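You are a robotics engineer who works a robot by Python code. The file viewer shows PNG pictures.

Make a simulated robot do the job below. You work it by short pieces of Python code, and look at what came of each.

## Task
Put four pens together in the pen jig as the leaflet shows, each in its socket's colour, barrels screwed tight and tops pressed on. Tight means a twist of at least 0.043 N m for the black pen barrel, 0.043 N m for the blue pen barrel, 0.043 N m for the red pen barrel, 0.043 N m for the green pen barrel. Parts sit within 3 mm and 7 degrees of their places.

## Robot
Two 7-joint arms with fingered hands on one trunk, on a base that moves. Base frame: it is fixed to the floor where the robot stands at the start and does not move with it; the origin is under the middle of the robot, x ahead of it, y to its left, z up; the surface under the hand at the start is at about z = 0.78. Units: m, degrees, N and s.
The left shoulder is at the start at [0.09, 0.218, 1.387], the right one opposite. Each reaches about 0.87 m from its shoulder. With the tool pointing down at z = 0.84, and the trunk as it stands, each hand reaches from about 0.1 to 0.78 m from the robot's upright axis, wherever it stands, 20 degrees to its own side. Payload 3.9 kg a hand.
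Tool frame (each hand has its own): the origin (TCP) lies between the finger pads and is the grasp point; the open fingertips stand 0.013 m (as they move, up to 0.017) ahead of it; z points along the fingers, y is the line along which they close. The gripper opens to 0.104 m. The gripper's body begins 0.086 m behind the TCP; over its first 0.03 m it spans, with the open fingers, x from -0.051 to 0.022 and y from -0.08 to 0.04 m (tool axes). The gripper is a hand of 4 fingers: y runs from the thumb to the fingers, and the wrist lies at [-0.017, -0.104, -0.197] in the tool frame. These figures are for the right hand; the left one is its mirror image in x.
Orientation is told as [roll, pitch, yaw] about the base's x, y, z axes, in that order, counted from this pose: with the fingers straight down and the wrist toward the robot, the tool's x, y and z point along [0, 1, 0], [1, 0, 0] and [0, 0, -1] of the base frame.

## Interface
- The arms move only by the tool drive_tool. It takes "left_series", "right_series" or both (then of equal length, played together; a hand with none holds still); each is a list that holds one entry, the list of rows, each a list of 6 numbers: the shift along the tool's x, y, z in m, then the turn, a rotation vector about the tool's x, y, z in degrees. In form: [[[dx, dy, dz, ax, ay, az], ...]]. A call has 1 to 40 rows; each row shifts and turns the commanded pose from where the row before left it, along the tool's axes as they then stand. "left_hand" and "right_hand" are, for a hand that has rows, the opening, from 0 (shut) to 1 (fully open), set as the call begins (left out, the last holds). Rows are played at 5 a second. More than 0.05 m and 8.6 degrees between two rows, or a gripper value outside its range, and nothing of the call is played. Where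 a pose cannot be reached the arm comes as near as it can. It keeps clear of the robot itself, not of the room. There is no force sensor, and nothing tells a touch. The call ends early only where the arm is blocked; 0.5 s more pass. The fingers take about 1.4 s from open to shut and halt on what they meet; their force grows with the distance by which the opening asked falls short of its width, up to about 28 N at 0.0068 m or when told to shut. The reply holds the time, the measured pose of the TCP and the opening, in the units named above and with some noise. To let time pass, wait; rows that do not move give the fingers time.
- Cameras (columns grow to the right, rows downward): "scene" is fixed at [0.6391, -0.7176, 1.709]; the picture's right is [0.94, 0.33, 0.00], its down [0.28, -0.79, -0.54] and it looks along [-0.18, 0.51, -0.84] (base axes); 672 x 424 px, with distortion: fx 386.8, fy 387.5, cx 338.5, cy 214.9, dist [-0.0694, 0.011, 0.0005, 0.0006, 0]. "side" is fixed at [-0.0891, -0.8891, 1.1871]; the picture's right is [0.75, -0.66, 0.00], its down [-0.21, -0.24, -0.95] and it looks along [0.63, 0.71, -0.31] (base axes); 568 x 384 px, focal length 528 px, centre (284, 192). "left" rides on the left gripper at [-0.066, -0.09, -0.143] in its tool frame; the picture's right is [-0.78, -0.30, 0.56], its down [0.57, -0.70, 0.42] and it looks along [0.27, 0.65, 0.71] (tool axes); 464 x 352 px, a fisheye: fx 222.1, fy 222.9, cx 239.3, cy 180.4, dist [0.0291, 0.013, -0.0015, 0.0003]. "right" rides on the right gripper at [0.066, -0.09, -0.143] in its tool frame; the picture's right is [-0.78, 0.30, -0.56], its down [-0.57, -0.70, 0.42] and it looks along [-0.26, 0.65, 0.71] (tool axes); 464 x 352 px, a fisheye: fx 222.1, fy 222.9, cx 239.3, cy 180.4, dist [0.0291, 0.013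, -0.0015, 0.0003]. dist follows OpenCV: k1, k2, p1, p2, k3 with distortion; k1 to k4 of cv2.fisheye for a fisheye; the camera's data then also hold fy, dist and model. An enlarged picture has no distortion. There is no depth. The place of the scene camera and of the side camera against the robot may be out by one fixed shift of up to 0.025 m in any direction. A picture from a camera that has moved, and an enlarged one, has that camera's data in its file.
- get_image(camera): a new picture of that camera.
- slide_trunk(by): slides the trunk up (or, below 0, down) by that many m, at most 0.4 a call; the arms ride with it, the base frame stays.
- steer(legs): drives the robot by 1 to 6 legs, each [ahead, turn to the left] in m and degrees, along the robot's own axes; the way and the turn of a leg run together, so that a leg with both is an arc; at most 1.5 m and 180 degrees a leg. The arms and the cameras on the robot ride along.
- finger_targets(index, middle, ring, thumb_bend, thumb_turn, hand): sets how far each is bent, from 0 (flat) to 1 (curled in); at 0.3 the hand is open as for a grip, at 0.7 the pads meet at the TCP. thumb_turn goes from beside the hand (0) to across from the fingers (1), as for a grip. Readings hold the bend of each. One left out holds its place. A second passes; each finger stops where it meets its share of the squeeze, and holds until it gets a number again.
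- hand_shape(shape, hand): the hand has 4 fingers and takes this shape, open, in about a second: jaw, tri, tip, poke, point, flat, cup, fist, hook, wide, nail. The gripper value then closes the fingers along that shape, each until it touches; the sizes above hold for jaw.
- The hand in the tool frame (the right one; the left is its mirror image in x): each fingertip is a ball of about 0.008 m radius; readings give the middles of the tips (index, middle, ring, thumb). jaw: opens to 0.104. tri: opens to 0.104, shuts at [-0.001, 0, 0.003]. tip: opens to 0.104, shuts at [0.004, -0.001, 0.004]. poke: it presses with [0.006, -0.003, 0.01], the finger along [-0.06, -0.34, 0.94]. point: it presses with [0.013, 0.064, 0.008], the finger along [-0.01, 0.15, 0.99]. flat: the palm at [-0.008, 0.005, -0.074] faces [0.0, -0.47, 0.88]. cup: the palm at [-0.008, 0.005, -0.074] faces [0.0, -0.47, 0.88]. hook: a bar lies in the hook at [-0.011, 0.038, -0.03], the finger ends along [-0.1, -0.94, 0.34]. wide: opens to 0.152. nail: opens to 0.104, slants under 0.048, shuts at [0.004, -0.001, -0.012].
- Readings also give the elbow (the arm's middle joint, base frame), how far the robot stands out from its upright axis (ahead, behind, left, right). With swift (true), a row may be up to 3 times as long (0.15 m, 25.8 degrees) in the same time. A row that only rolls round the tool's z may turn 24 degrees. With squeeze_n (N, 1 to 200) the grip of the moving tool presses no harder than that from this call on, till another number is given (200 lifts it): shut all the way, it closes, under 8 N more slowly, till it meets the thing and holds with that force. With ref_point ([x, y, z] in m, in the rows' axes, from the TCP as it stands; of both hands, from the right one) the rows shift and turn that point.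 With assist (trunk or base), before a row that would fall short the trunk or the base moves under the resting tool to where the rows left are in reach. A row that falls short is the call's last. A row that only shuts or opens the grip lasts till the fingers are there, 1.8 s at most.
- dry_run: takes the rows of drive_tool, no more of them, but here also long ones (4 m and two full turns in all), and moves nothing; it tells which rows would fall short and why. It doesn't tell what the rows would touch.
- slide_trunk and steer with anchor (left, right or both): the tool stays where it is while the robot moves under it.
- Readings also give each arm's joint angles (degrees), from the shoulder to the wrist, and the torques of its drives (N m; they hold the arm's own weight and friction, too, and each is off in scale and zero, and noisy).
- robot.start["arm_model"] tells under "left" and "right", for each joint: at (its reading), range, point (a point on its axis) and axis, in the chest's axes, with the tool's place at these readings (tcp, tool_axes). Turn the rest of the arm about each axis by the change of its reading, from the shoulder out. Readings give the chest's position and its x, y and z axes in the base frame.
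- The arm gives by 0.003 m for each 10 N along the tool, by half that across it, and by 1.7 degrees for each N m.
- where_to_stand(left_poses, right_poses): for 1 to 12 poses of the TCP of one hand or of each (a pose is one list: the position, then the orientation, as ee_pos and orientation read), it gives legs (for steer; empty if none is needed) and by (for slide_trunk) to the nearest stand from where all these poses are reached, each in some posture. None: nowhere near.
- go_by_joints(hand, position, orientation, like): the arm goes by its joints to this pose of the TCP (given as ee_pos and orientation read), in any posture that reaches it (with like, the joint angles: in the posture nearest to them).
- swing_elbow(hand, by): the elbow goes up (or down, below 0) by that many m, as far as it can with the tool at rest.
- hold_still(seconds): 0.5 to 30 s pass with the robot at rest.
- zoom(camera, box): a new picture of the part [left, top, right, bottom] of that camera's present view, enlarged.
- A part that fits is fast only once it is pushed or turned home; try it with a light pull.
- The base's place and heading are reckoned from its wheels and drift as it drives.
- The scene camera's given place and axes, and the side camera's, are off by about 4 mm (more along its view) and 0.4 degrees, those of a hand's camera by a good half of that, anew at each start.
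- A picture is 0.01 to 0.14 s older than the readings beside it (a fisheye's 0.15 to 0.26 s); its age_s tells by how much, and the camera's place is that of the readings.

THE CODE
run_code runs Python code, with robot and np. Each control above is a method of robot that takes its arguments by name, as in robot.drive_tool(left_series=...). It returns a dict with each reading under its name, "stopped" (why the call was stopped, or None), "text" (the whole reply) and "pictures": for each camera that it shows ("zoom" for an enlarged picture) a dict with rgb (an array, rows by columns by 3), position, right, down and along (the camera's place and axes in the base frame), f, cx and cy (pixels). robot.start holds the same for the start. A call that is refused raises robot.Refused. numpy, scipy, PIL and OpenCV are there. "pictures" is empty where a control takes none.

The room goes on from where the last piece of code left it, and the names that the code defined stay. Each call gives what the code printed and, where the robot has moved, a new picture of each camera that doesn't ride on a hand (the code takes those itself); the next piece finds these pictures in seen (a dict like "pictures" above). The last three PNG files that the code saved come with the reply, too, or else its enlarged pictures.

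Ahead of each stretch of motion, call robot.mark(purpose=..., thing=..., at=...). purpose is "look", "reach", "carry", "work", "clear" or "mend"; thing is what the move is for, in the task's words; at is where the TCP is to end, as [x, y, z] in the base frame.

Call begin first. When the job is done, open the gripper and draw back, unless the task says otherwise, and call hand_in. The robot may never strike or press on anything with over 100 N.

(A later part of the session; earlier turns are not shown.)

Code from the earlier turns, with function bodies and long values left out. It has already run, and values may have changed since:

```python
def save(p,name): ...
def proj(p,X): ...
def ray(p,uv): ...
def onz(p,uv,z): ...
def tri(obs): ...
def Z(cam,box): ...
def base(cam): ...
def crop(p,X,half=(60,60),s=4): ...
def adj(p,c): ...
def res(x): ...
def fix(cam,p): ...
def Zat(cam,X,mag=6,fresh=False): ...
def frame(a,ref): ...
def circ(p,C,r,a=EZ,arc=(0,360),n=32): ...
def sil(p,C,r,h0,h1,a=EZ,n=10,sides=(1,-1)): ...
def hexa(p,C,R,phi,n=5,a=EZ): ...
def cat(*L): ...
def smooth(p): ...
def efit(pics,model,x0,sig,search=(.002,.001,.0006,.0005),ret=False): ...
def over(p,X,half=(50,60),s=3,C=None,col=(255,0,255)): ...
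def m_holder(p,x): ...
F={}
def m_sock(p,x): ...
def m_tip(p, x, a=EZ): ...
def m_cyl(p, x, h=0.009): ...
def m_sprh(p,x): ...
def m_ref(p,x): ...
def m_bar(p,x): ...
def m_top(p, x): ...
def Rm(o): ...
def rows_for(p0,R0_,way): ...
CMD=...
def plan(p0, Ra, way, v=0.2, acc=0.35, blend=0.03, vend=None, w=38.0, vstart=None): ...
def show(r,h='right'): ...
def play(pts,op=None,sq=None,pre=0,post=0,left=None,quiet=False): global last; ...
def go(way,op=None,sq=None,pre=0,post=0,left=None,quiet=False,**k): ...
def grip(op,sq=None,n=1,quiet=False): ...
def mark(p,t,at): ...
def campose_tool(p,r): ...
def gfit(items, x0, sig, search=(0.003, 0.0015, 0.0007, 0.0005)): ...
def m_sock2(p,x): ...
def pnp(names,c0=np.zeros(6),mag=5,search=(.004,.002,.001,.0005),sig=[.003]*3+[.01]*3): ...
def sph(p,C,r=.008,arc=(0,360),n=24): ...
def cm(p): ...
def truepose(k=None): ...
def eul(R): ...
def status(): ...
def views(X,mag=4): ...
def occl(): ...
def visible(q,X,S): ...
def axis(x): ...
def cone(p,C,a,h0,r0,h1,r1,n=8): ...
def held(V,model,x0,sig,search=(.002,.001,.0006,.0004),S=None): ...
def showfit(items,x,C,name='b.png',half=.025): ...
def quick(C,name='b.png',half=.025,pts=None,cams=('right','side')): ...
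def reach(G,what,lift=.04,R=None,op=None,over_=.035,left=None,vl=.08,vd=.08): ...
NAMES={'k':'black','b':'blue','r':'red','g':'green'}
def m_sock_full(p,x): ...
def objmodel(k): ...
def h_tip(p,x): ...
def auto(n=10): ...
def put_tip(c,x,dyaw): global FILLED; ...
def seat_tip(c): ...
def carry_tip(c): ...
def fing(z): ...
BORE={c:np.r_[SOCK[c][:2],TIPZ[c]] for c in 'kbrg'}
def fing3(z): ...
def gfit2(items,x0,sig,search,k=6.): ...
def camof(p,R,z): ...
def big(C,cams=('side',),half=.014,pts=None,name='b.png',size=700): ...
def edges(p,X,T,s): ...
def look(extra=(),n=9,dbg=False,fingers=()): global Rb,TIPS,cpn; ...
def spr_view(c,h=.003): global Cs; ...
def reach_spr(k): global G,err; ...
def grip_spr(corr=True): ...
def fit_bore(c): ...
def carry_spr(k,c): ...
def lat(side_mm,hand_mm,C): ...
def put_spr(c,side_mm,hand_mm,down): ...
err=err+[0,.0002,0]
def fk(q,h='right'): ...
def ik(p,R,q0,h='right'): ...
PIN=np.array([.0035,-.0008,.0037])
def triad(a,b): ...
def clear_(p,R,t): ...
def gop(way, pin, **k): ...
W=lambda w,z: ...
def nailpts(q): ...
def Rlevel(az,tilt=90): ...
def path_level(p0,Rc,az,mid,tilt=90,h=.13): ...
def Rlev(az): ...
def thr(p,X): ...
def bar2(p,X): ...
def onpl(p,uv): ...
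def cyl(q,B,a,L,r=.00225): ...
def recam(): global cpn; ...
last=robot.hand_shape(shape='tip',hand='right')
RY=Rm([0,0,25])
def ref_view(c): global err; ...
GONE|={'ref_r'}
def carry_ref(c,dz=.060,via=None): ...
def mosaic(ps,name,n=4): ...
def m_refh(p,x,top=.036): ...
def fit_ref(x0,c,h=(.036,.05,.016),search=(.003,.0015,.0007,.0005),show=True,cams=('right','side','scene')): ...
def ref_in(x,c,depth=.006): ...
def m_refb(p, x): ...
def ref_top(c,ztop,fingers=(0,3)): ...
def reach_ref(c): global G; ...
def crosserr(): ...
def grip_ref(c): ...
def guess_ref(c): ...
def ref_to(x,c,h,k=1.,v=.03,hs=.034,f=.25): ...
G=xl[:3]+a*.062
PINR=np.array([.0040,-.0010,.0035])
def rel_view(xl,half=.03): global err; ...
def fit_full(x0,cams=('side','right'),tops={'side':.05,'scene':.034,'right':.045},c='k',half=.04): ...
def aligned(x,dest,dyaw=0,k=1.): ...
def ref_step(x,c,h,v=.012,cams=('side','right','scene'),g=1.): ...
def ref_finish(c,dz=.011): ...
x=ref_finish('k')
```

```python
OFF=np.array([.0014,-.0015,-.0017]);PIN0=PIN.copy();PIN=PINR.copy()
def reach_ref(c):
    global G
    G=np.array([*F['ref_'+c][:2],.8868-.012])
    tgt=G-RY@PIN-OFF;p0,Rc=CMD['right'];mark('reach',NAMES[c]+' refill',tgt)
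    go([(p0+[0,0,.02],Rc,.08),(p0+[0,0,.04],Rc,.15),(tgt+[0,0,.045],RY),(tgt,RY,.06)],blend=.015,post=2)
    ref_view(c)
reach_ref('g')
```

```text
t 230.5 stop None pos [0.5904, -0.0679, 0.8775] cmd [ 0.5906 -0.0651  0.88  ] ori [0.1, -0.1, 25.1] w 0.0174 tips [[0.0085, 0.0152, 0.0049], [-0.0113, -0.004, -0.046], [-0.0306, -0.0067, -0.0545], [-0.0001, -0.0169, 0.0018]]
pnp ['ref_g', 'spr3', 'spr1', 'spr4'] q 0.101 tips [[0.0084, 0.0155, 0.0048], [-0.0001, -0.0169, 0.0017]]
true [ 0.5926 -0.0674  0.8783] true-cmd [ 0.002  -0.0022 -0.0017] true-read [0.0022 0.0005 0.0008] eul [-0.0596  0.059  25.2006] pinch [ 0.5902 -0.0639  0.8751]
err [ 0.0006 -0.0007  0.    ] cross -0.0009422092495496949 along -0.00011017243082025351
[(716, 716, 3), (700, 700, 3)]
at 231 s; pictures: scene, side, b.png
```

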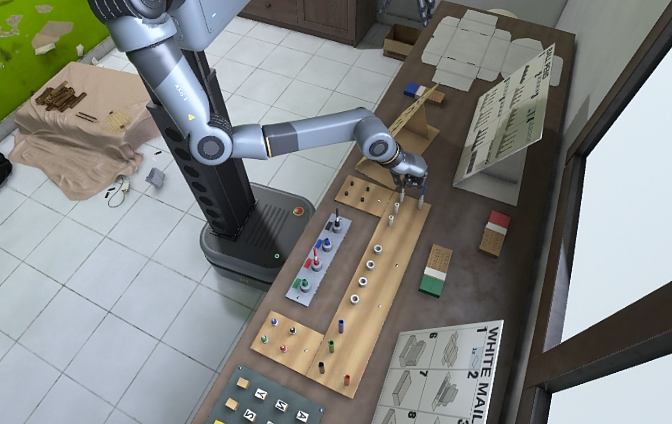

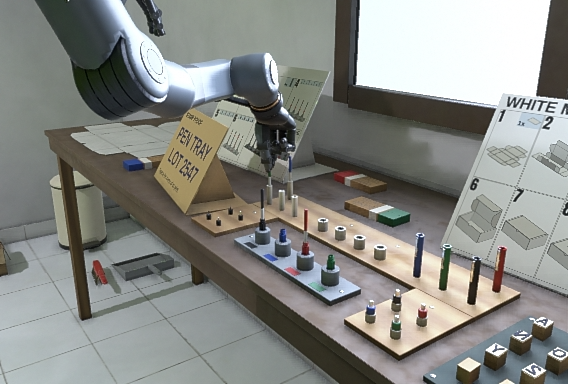

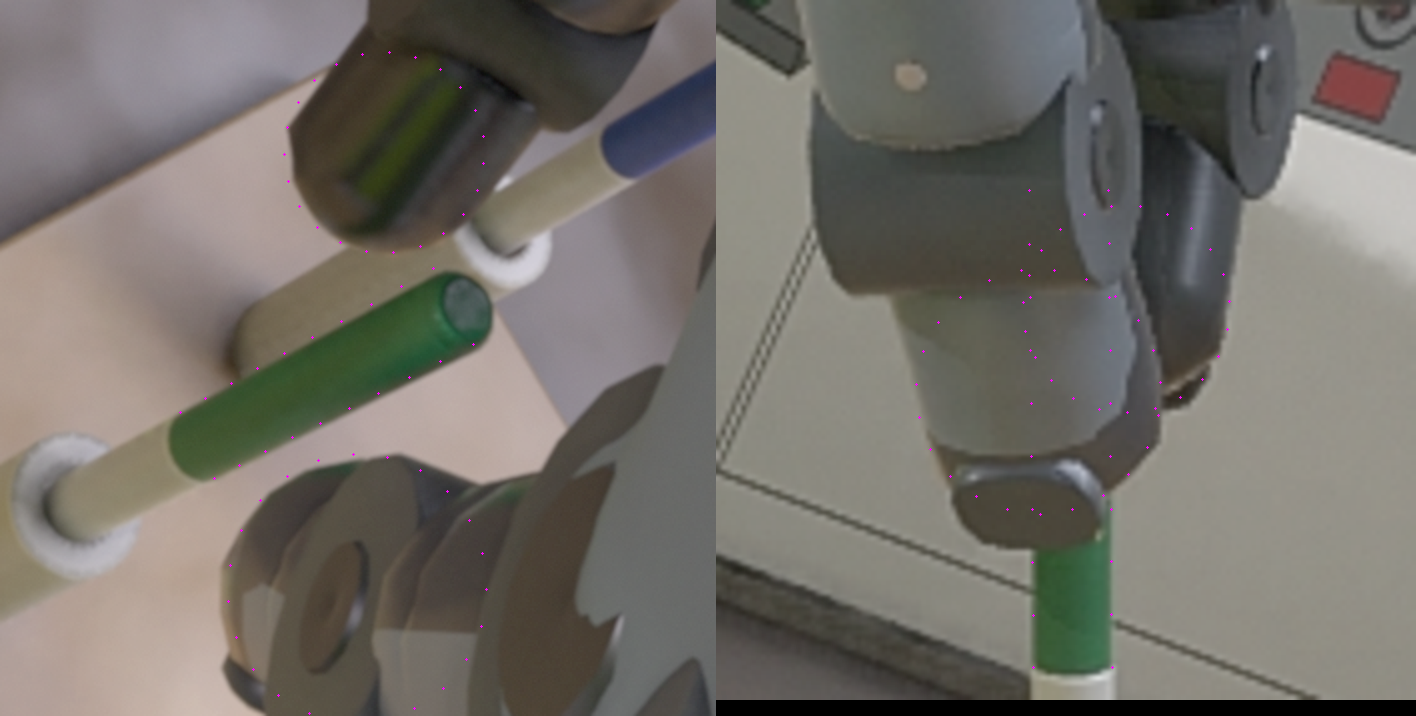

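```python
def grip_ref(c,g=.8):
    r=go([(CMD['right'][0]-g*err*[1,1,0],RY,.02)],op=.022,sq=3,post=6);print(r['right_bend']);GONE.add('ref_'+c)
    look(fingers=(0,3));p,R=status()
    big(G-[0,0,.01],cams=('right','side'),half=.03,size=760,pts=lambda z:np.vstack([fing(z),sil(z,F['ref_'+c][:3],.0028,-.055,0)[0]]))
grip_ref('g')
```

```text
t 232.7 stop None pos [0.5904, -0.0664, 0.8784] cmd [ 0.5901 -0.0645  0.88  ] ori [0.1, -0.1, 24.9] w 0.0039 tips [[0.0067, 0.0067, 0.0041], [-0.0104, -0.0036, -0.0508], [-0.0301, -0.0063, -0.0585], [-0.0007, -0.0101, 0.0021]]
[0.7, 0.97, 0.98, 0.68, 1.0]
pnp ['spr3', 'spr1', 'spr4'] q 0.068 tips [[0.0066, 0.0068, 0.004], [-0.0006, -0.0102, 0.0021]]
true [ 0.5919 -0.0665  0.879 ] true-cmd [ 0.0017 -0.0019 -0.001 ] true-read [ 0.0015 -0.0001  0.0006] eul [-0.0143 -0.0075 24.9889] pinch [ 0.5891 -0.0644  0.8759]
[(828, 828, 3), (840, 840, 3)]
at 233 s; pictures: scene, side, b.png
```

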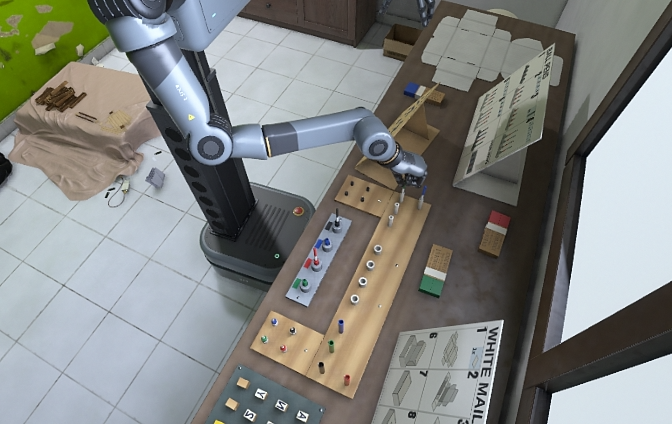

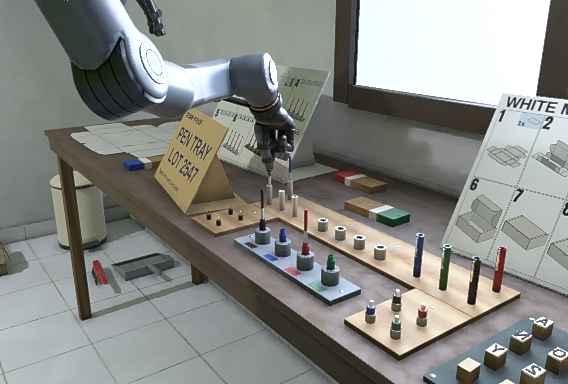

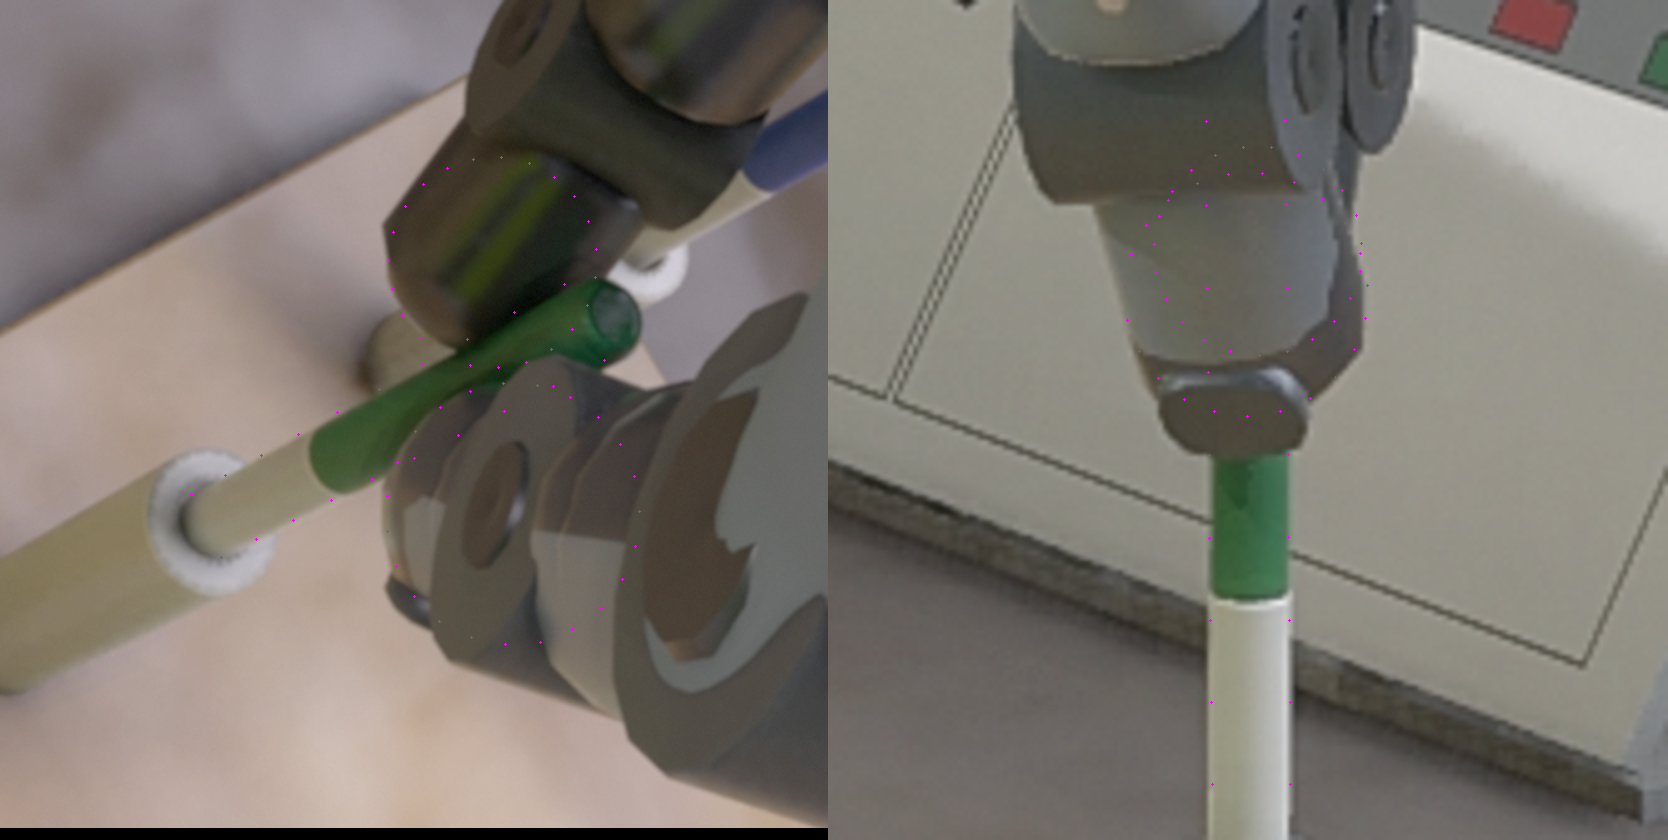

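```python
def carry_ref(c,dz=.054,via=None,bias=(0,0)):
    p0=CMD['right'][0].copy();tgt=p0+np.r_[BORE[c][:2]-F['ref_'+c][:2]+bias,dz]
    mark('carry',NAMES[c]+' refill',tgt-[0,0,.045])
    way=[(p0+[0,0,.045],RY,.05),(p0+[0,0,dz+.012],RY,.08)]+([(np.r_[via,p0[2]+dz+.012],RY)] if via is not None else [])+[(tgt+[0,0,.010],RY),(tgt,RY,.05)]
    go(way,blend=.03 if via is not None else .015,v=.15,acc=.25,post=2)
    look(['sock_'+c],fingers=(0,3));p,R=status()
    return fit_full([*(p+R@PIN-[0,0,.0615]),.015,0],cams=('side','right','scene'),c=c,tops={'side':.05,'scene':.016,'right':.045})
x=carry_ref('g',via=(.495,-.365),bias=(0,.001))
```

```text
t 237.6 stop None pos [0.4332, -0.3987, 0.9325] cmd [ 0.4327 -0.3983  0.934 ] ori [0.1, 0.2, 25.0] w 0.0052 tips [[0.0067, 0.0067, 0.0041], [-0.0104, -0.0036, -0.0508], [-0.0301, -0.0063, -0.0585], [0.0006, -0.01, 0.002]]
pnp ['sock_g', 'sock_r', 'sock_b', 'sock_k', 'hold_b', 'bar_k', 'hold_r', 'spr2', 'spr4'] q 0.108 tips [[0.0065, 0.0069, 0.0039], [0.0006, -0.01, 0.002]]
true [ 0.4354 -0.3999  0.9319] true-cmd [ 0.0027 -0.0016 -0.0021] true-read [ 0.0022 -0.0012 -0.0006] eul [-0.0554  0.32   25.1249] pinch [ 0.4324 -0.3973  0.9289]
q 0.071 shoulder [-1.7 -0.7 32.4] point [-2.7 -1.2  8.4] tilt [2.4 1.3]
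scaled 0.8550855085508551
at 238 s; pictures: scene, side, b.png
```

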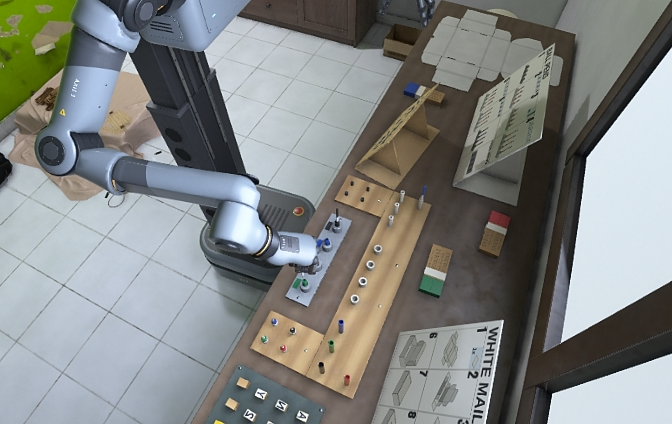

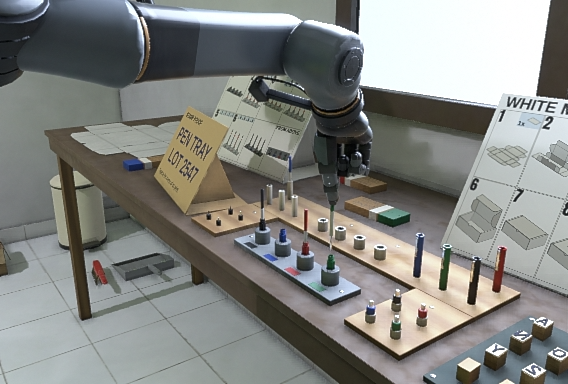

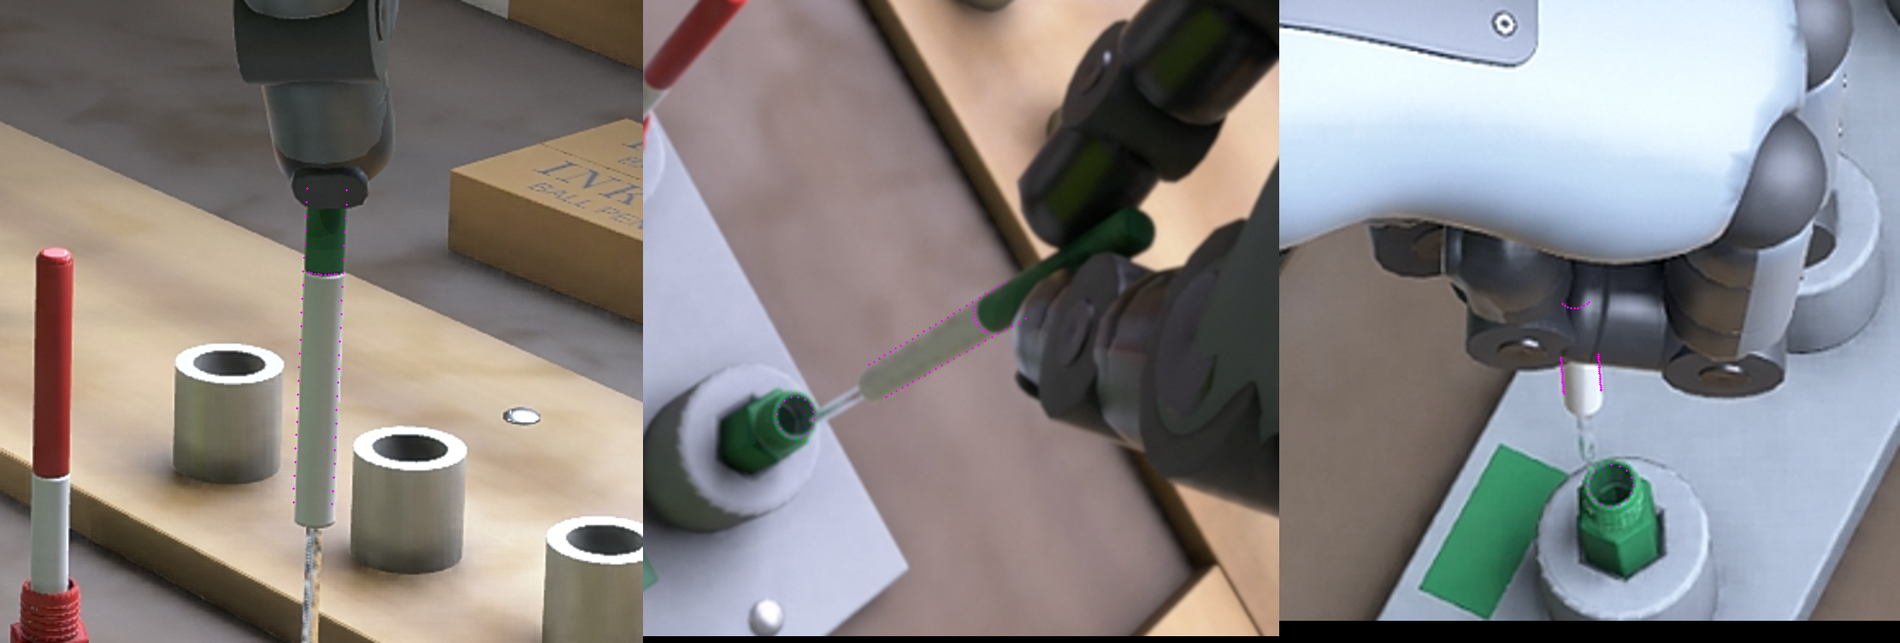

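```python
def ref_to(x,c,h,k=1.,v=.03,f=.2,cams=('side','right','scene'),ts=.014):
    tg,Rn=aligned(x,BORE[c]+[0,0,h],k=k);p0=CMD['right'][0]
    mid=tg.copy();mid[2]=p0[2]+f*(tg[2]-p0[2])
    go([(mid,Rn,v*.6),(tg,Rn,v)],blend=.003,post=2,w=8,quiet=True)
    look(['sock_'+c],fingers=(0,3));status();print(last['right_width'])
    return fit_full([*(BORE[c]+[0,0,h]),x[3]*(1-k),x[4]*(1-k)],c=c,cams=cams,tops={'side':.05,'scene':ts,'right':.045})
x=ref_to(x,'g',.007)
```

```text
pnp ['sock_g', 'sock_r', 'sock_b', 'sock_k', 'bar_k', 'hold_b', 'hold_r', 'spr2', 'spr4'] q 0.097 tips [[0.0065, 0.0069, 0.0039], [0.0006, -0.01, 0.002]]
true [ 0.4343 -0.4008  0.906 ] true-cmd [ 0.0026 -0.0018 -0.0027] true-read [ 0.0017 -0.001  -0.0007] eul [ 0.2546 -2.4317 25.1608] pinch [ 0.4315 -0.3982  0.903 ]
0.0052
q 0.071 shoulder [ 0.1 -0.2  6.6] point [ -0.   -0.4 -17.4] tilt [0.3 0.3]
scaled 0.8636363636363636
at 239 s; pictures: scene, side, b.png
```

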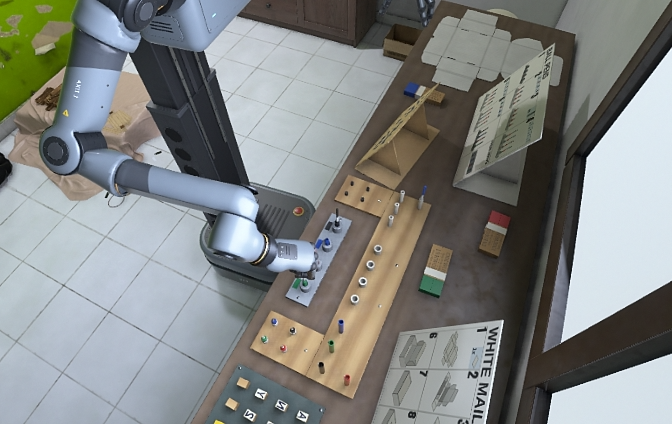

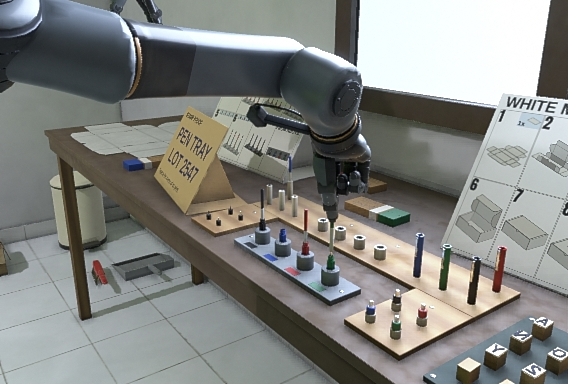

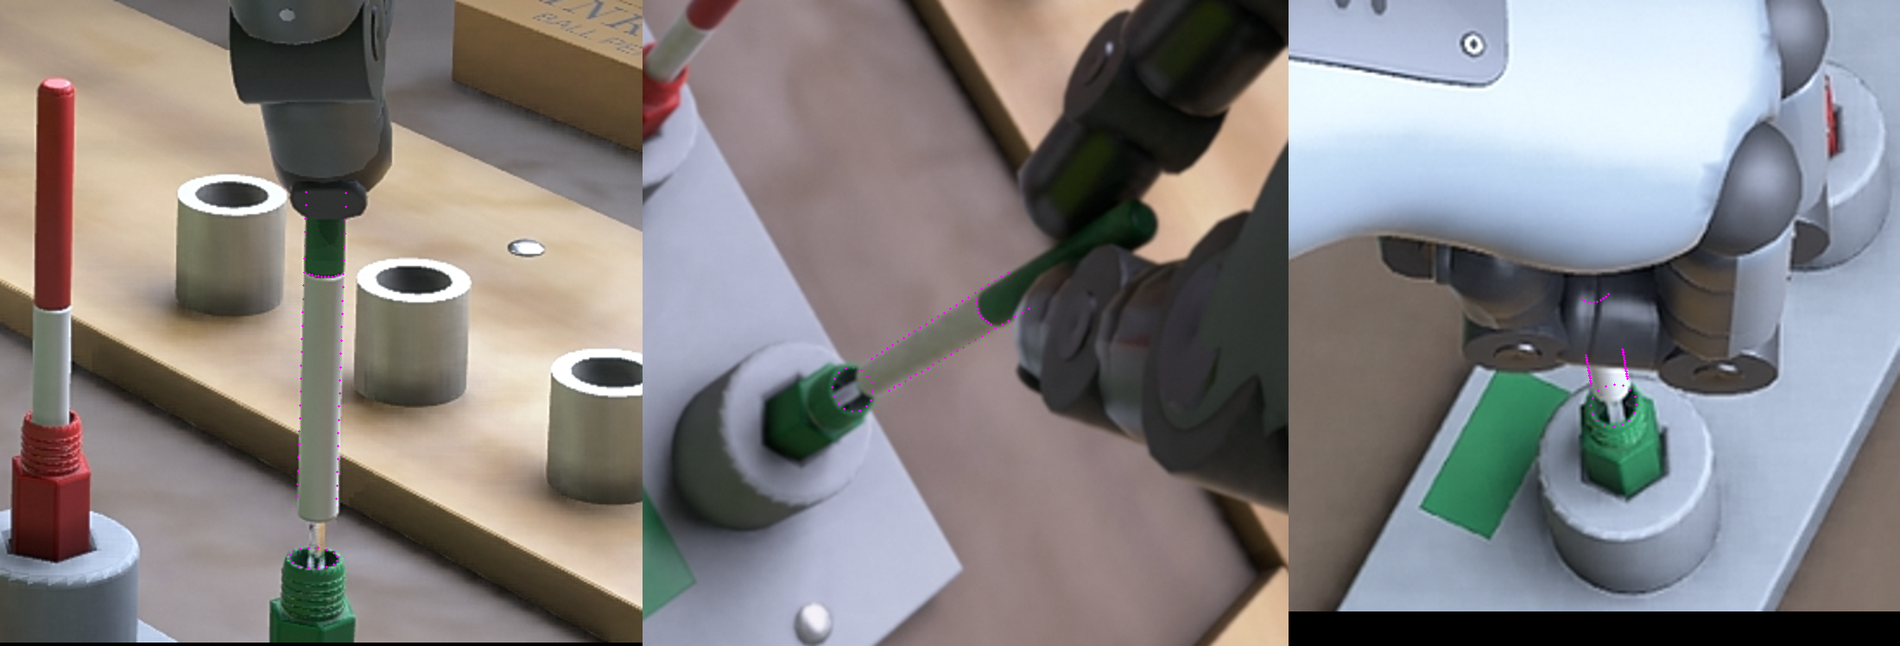

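```python
x[0]+=.0002
x=ref_step(x,'g',-.002,v=.008,cams=('side','right'),g=.7)
```

```text
pnp ['sock_g', 'sock_r', 'sock_b', 'sock_k', 'hold_b', 'bar_k', 'hold_r', 'spr2', 'spr4'] q 0.096 tips [[0.0065, 0.0069, 0.0039], [0.0004, -0.01, 0.0021]]
true [ 0.4333 -0.4011  0.8977] true-cmd [ 0.0018 -0.0023 -0.0024] true-read [ 0.0014  0.0004 -0.0005] eul [ 0.2728 -2.4351 25.1252] pinch [ 0.4305 -0.3986  0.8947]
0.0052 [0.7, 0.97, 0.98, 0.68, 1.0]
q 0.064 shoulder [-0.   0.  -1.3] point [  0.5   0.3 -25.3] tilt [-1.2 -0.6]
at 241 s; pictures: scene, side, b.png
```

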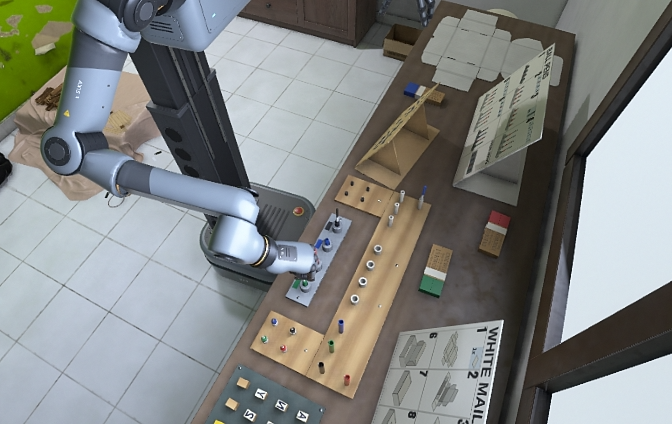

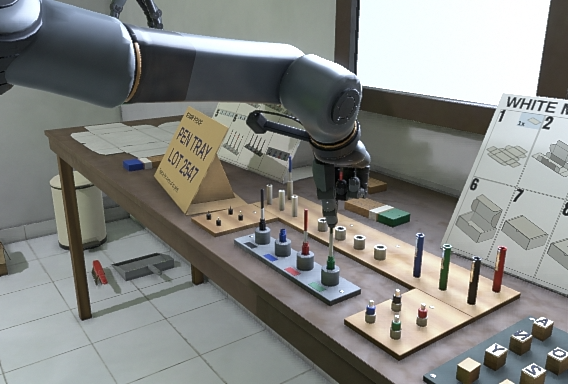

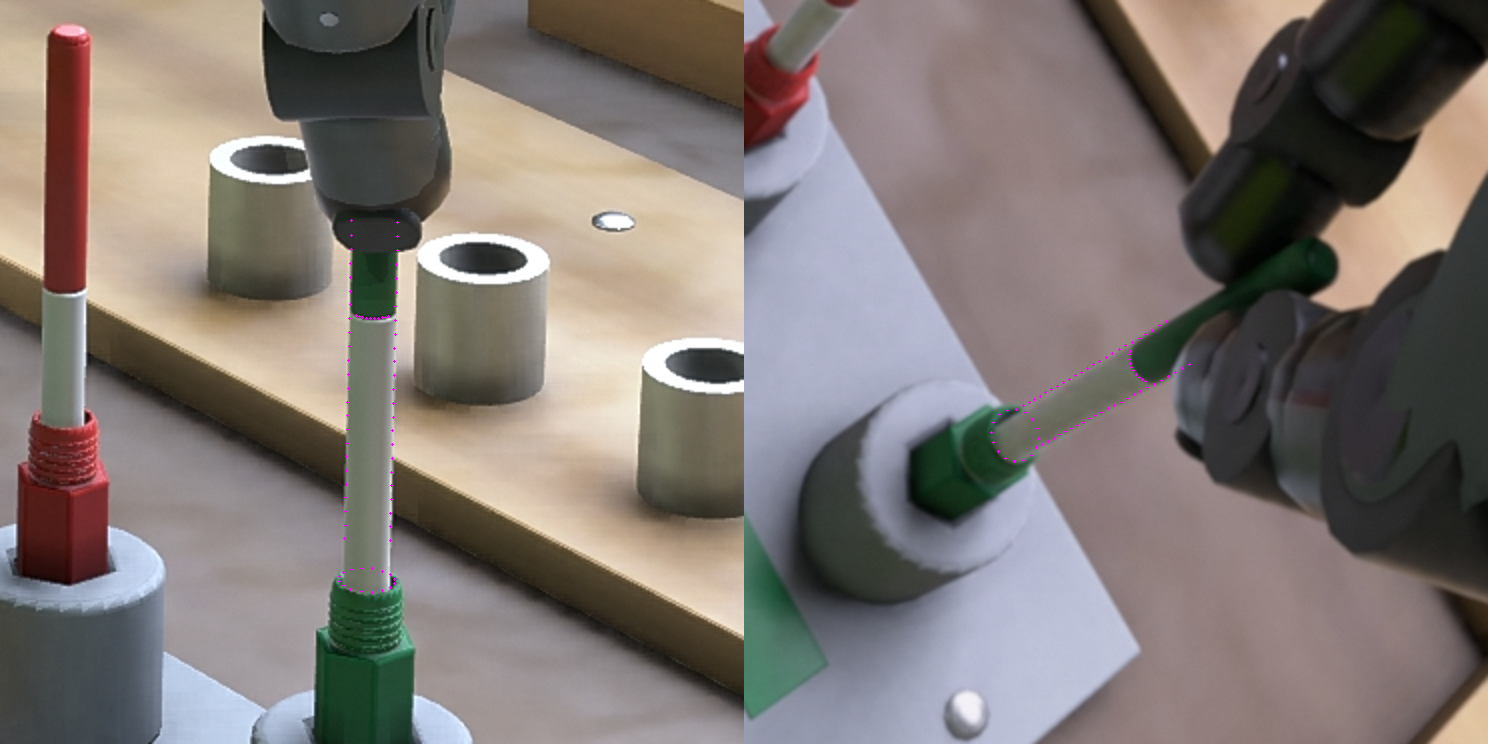

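```python
x=ref_finish('g',.012)
```

```text
0.0052
pnp ['sock_g', 'sock_r', 'sock_b', 'sock_k', 'hold_b', 'bar_k', 'hold_r', 'spr2', 'spr4'] q 0.099 tips [[0.0087, 0.0152, 0.0036], [0.0002, -0.0176, 0.0032]]
q 0.055 shoulder [  0.7   0.2 -19.5] point [  0.8   0.2 -43.5] tilt [-0.4 -0.1]
at 244 s; pictures: scene, side, b.png
```

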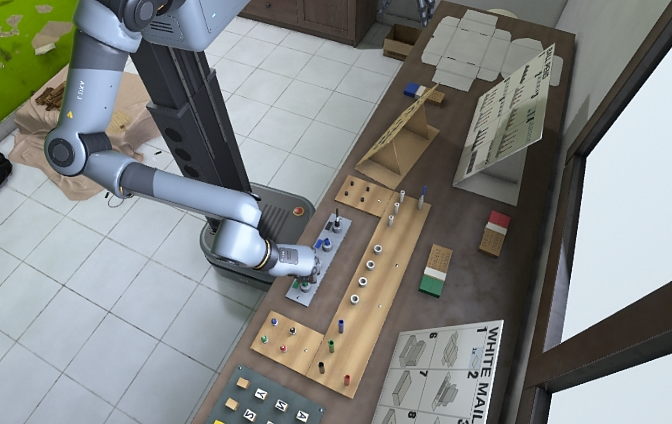

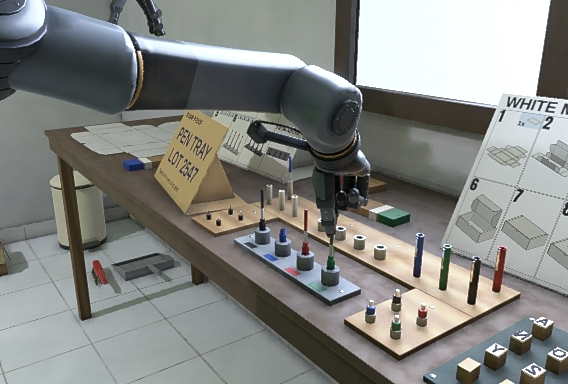

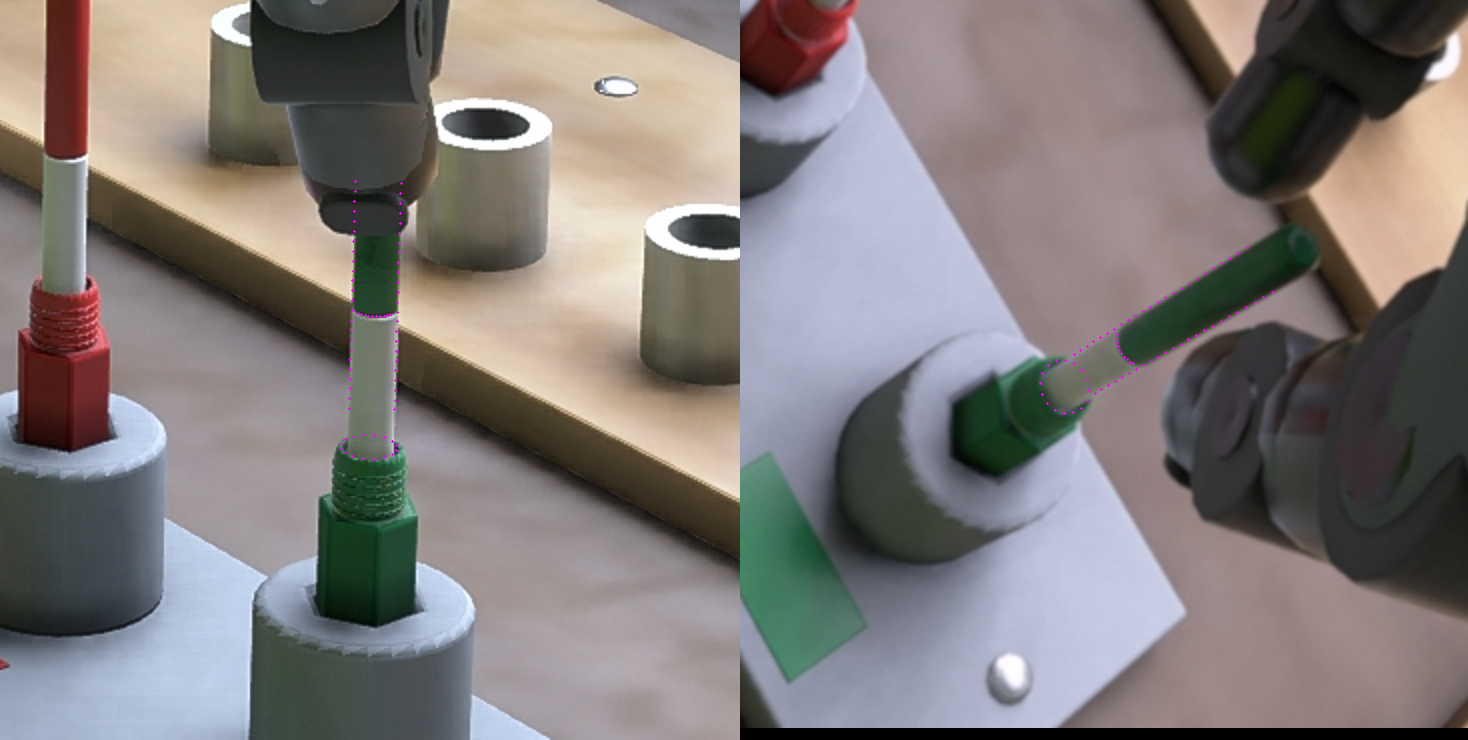

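```python
OFF=np.array([.0018,-.002,-.0017])
reach_ref('b')
```

```text
t 247.9 stop None pos [0.6457, -0.0703, 0.8787] cmd [ 0.6453 -0.0683  0.88  ] ori [0.1, 0.0, 25.3] w 0.02 tips [[0.0088, 0.0151, 0.0037], [-0.0109, -0.0036, -0.0458], [-0.0301, -0.0076, -0.0537], [-0.0011, -0.0185, 0.0029]]
pnp ['ref_b'] q 0.049 tips [[0.0085, 0.0152, 0.0035], [-0.001, -0.0185, 0.0028]]
true [ 0.6463 -0.0683  0.8797] true-cmd [ 0.0011 -0.     -0.0003] true-read [0.0006 0.002  0.001 ] eul [ 0.0503  0.1156 25.2959] pinch [ 0.6432 -0.0657  0.8766]
err [-0.0008  0.002   0.0015] cross 0.0019323544975533785 along 0.0008806405959230359
[(716, 716, 3), (690, 690, 3)]
at 248 s; pictures: scene, side, b.png
```

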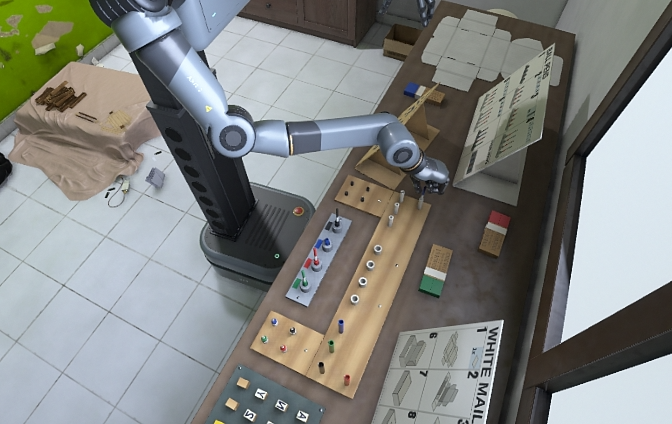

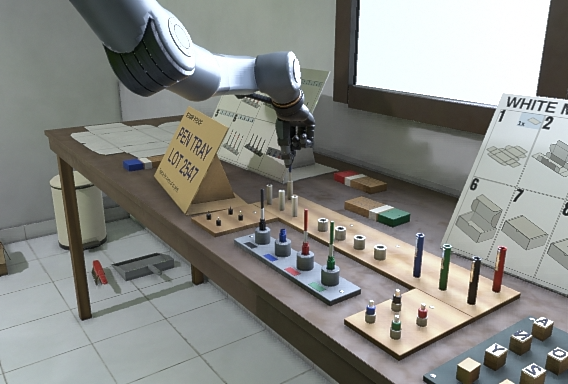

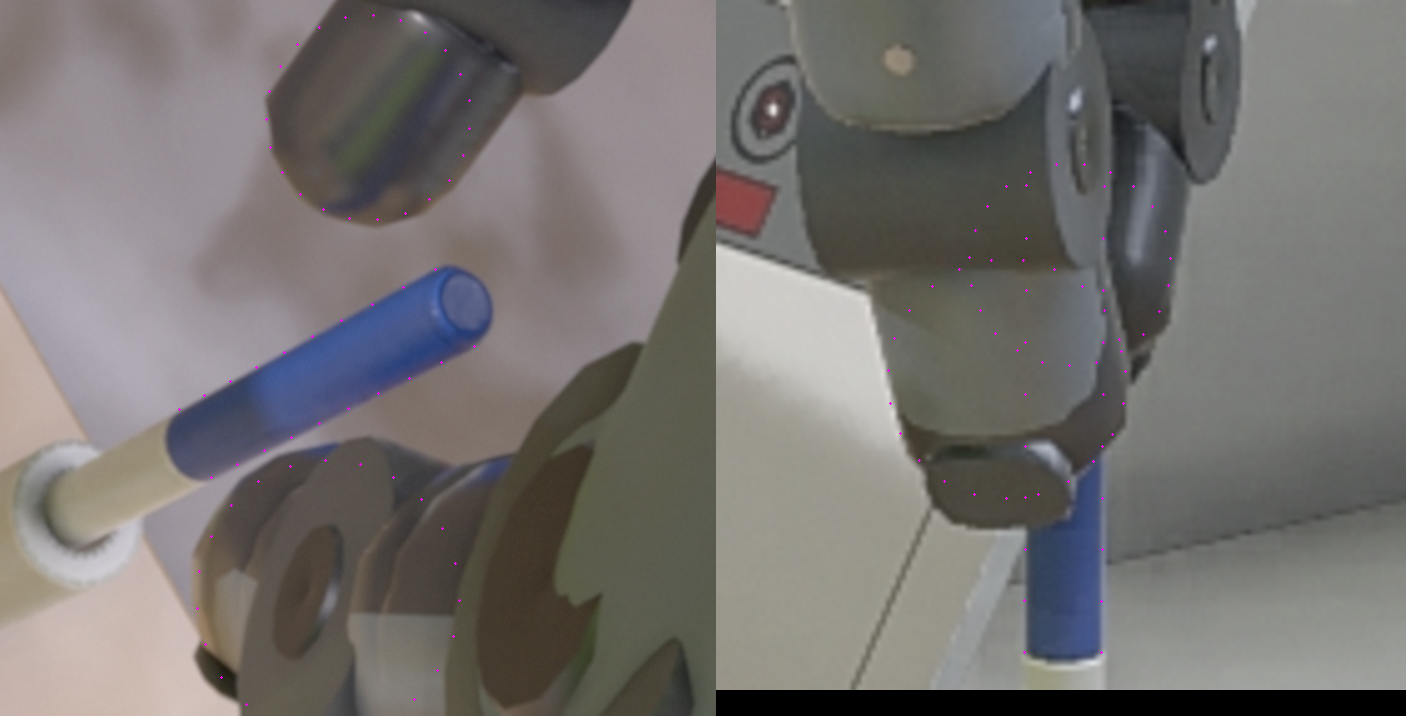

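```python
go([(CMD['right'][0]-.85*err*[1,1,.5],RY,.015)],post=2)
ref_view('b')
```

```text
t 248.6 stop None pos [0.6463, -0.0719, 0.8786] cmd [ 0.6459 -0.07    0.8794] ori [0.0, 0.0, 25.2] w 0.02 tips [[0.0088, 0.0151, 0.0037], [-0.0109, -0.0036, -0.0458], [-0.0301, -0.0076, -0.0537], [-0.0011, -0.0185, 0.0029]]
pnp ['ref_b'] q 0.072 tips [[0.0084, 0.0152, 0.0035], [-0.0011, -0.0185, 0.0029]]
true [ 0.6477 -0.0706  0.8793] true-cmd [ 0.0018 -0.0006 -0.0001] true-read [0.0014 0.0013 0.0007] eul [-0.0505  0.1133 25.1988] pinch [ 0.6446 -0.068   0.8761]
err [ 0.0006 -0.0003  0.001 ] cross -0.0006745312903680047 along 0.00018424393364425878
[(720, 720, 3), (690, 690, 3)]
at 249 s; pictures: scene, side, b.png
```

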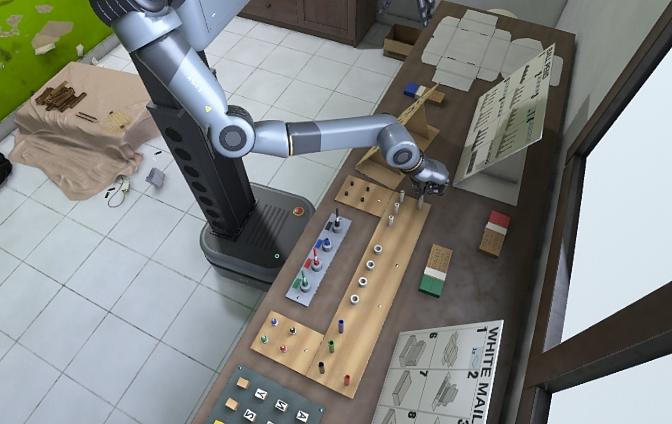

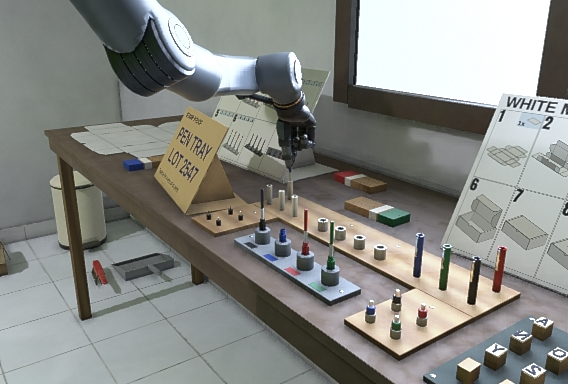

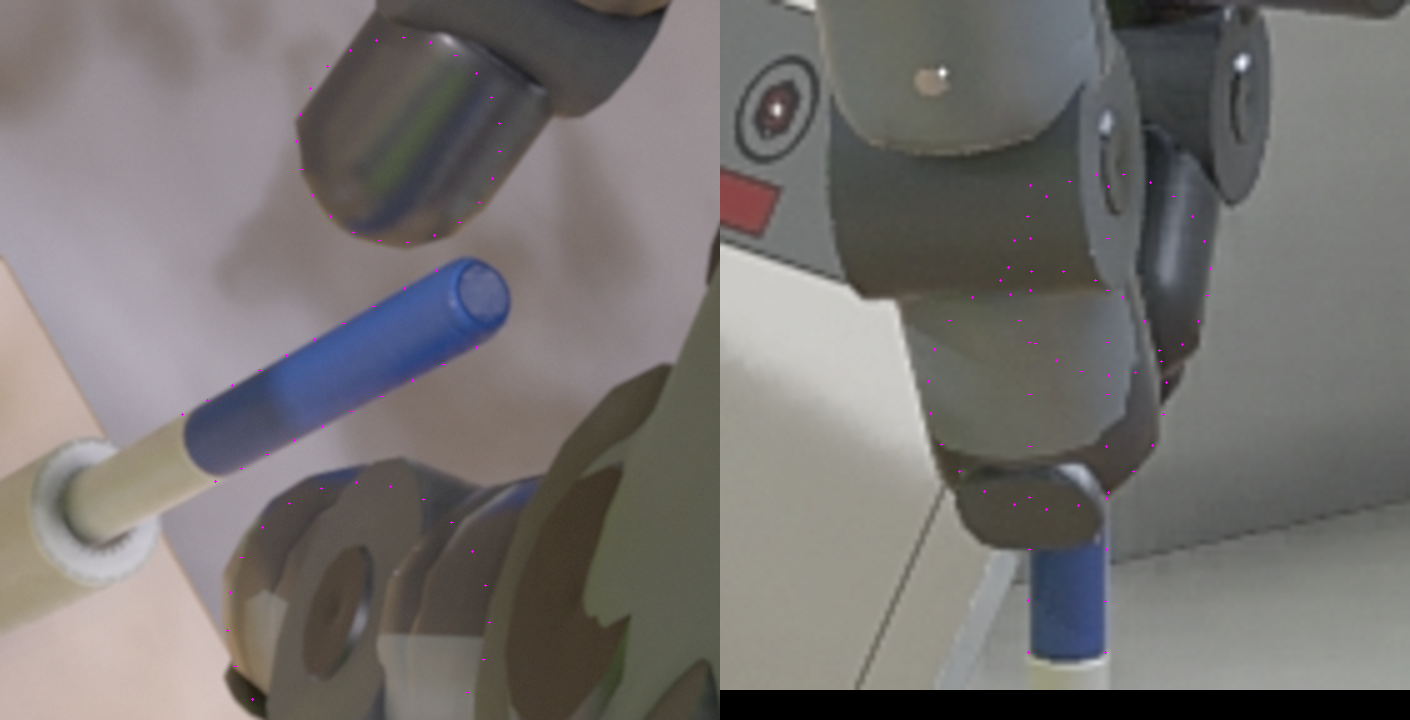

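```python
grip_ref('b',g=0.)
```

```text
t 251.0 stop None pos [0.6463, -0.0716, 0.8787] cmd [ 0.6459 -0.07    0.8794] ori [0.1, 0.0, 25.3] w 0.0079 tips [[0.0071, 0.0084, 0.0041], [-0.0112, -0.0033, -0.0509], [-0.0302, -0.0069, -0.0588], [-0.0002, -0.0101, 0.0014]]
[0.7, 0.97, 0.99, 0.67, 1.0]
pnp [] q 0.07 tips [[0.0071, 0.0084, 0.0041], [-0.0002, -0.0101, 0.0014]]
true [ 0.6479 -0.0707  0.8792] true-cmd [ 0.002  -0.0007 -0.0001] true-read [0.0016 0.0009 0.0005] eul [ 0.044   0.114  25.2988] pinch [ 0.6457 -0.068   0.8765]
[(828, 828, 3), (820, 820, 3)]
at 251 s; pictures: scene, side, b.png
```

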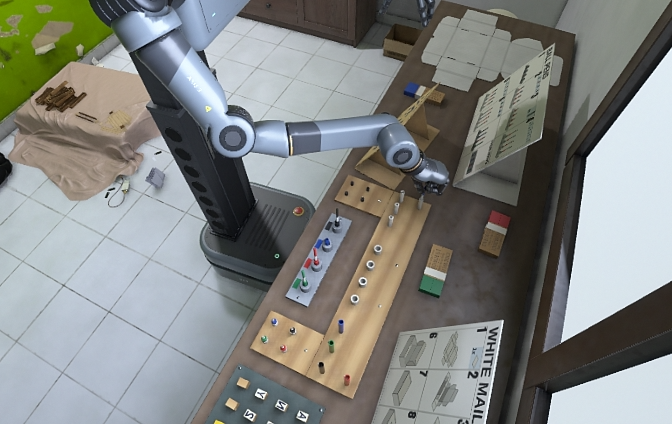

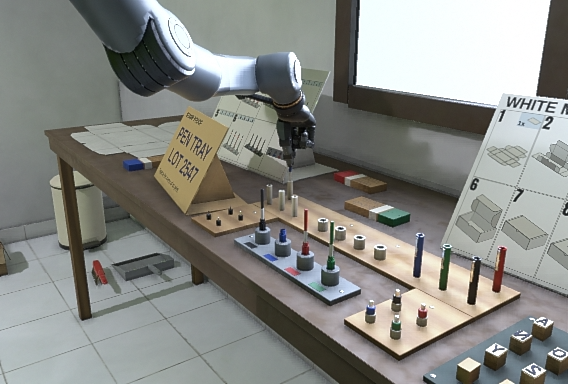

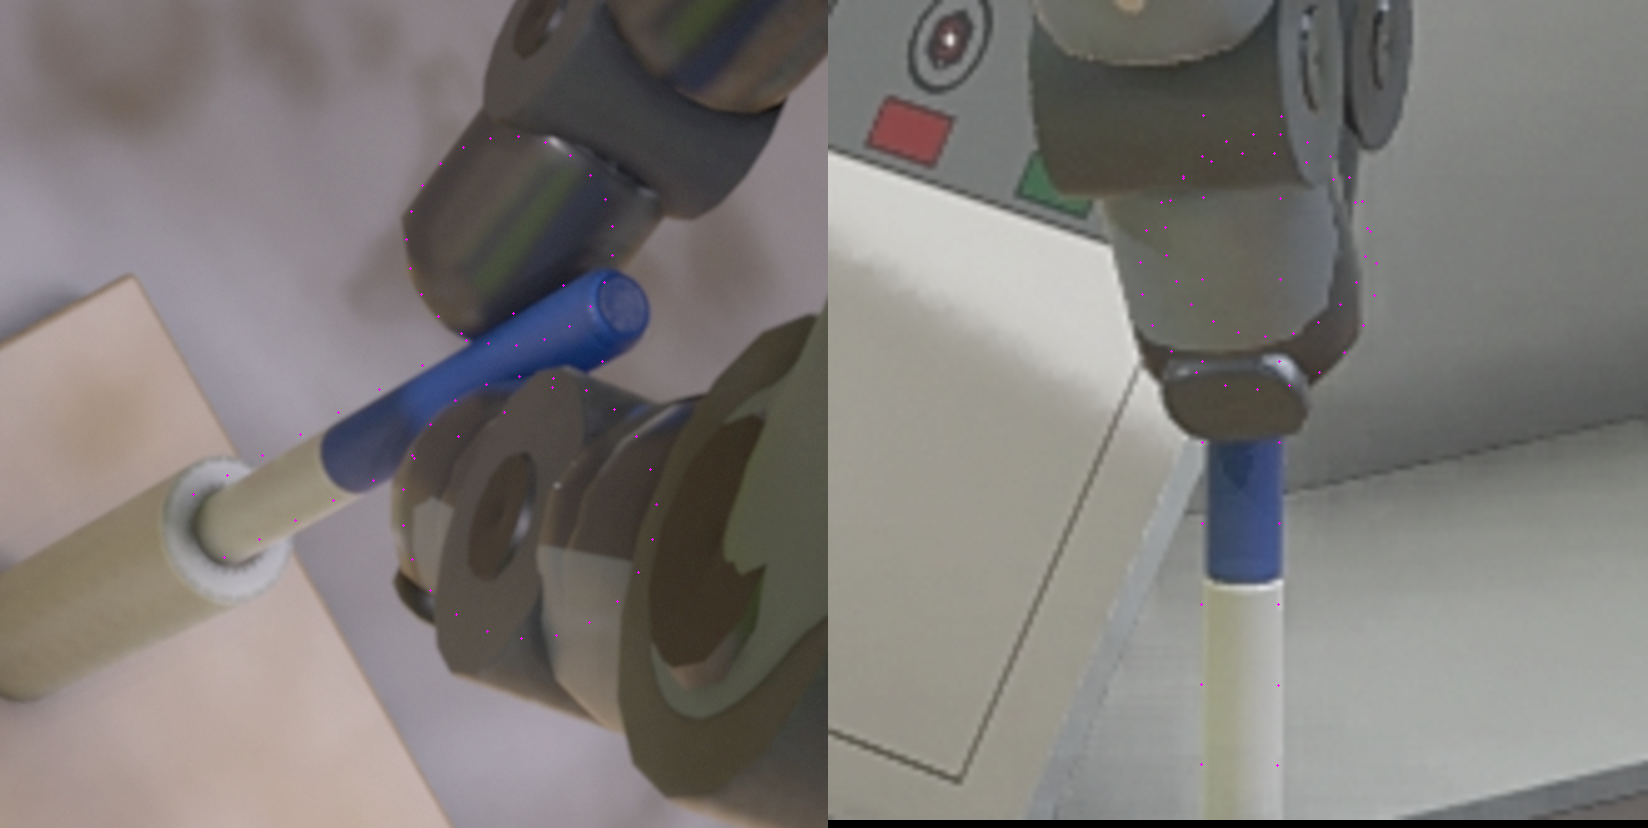

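```python
x=carry_ref('b',via=(.50,-.245),bias=(.0005,.002))
```

```text
t 255.3 stop None pos [0.4448, -0.2773, 0.9332] cmd [ 0.4457 -0.2757  0.9334] ori [0.1, 0.0, 25.3] w 0.0067 tips [[0.0065, 0.0088, 0.0026], [-0.0112, -0.0033, -0.0509], [-0.0302, -0.0069, -0.0588], [-0.0001, -0.0111, 0.0018]]
pnp ['sock_b', 'sock_k', 'sock_r', 'sock_g', 'spr2', 'spr4', 'spr1', 'spr3', 'bar_b'] q 0.076 tips [[0.0067, 0.0087, 0.0028], [-0.0001, -0.0111, 0.0018]]
true [ 0.4474 -0.2785  0.9326] true-cmd [ 0.0017 -0.0028 -0.0008] true-read [ 0.0026 -0.0012 -0.0006] eul [ 0.0017  0.1301 25.1592] pinch [ 0.4449 -0.276   0.9303]
q 0.082 shoulder [ 0.8  0.1 32.8] point [0.5 0.3 8.8] tilt [ 0.6 -0.7]
scaled 0.9064885496183206
at 255 s; pictures: scene, side, b.png
```

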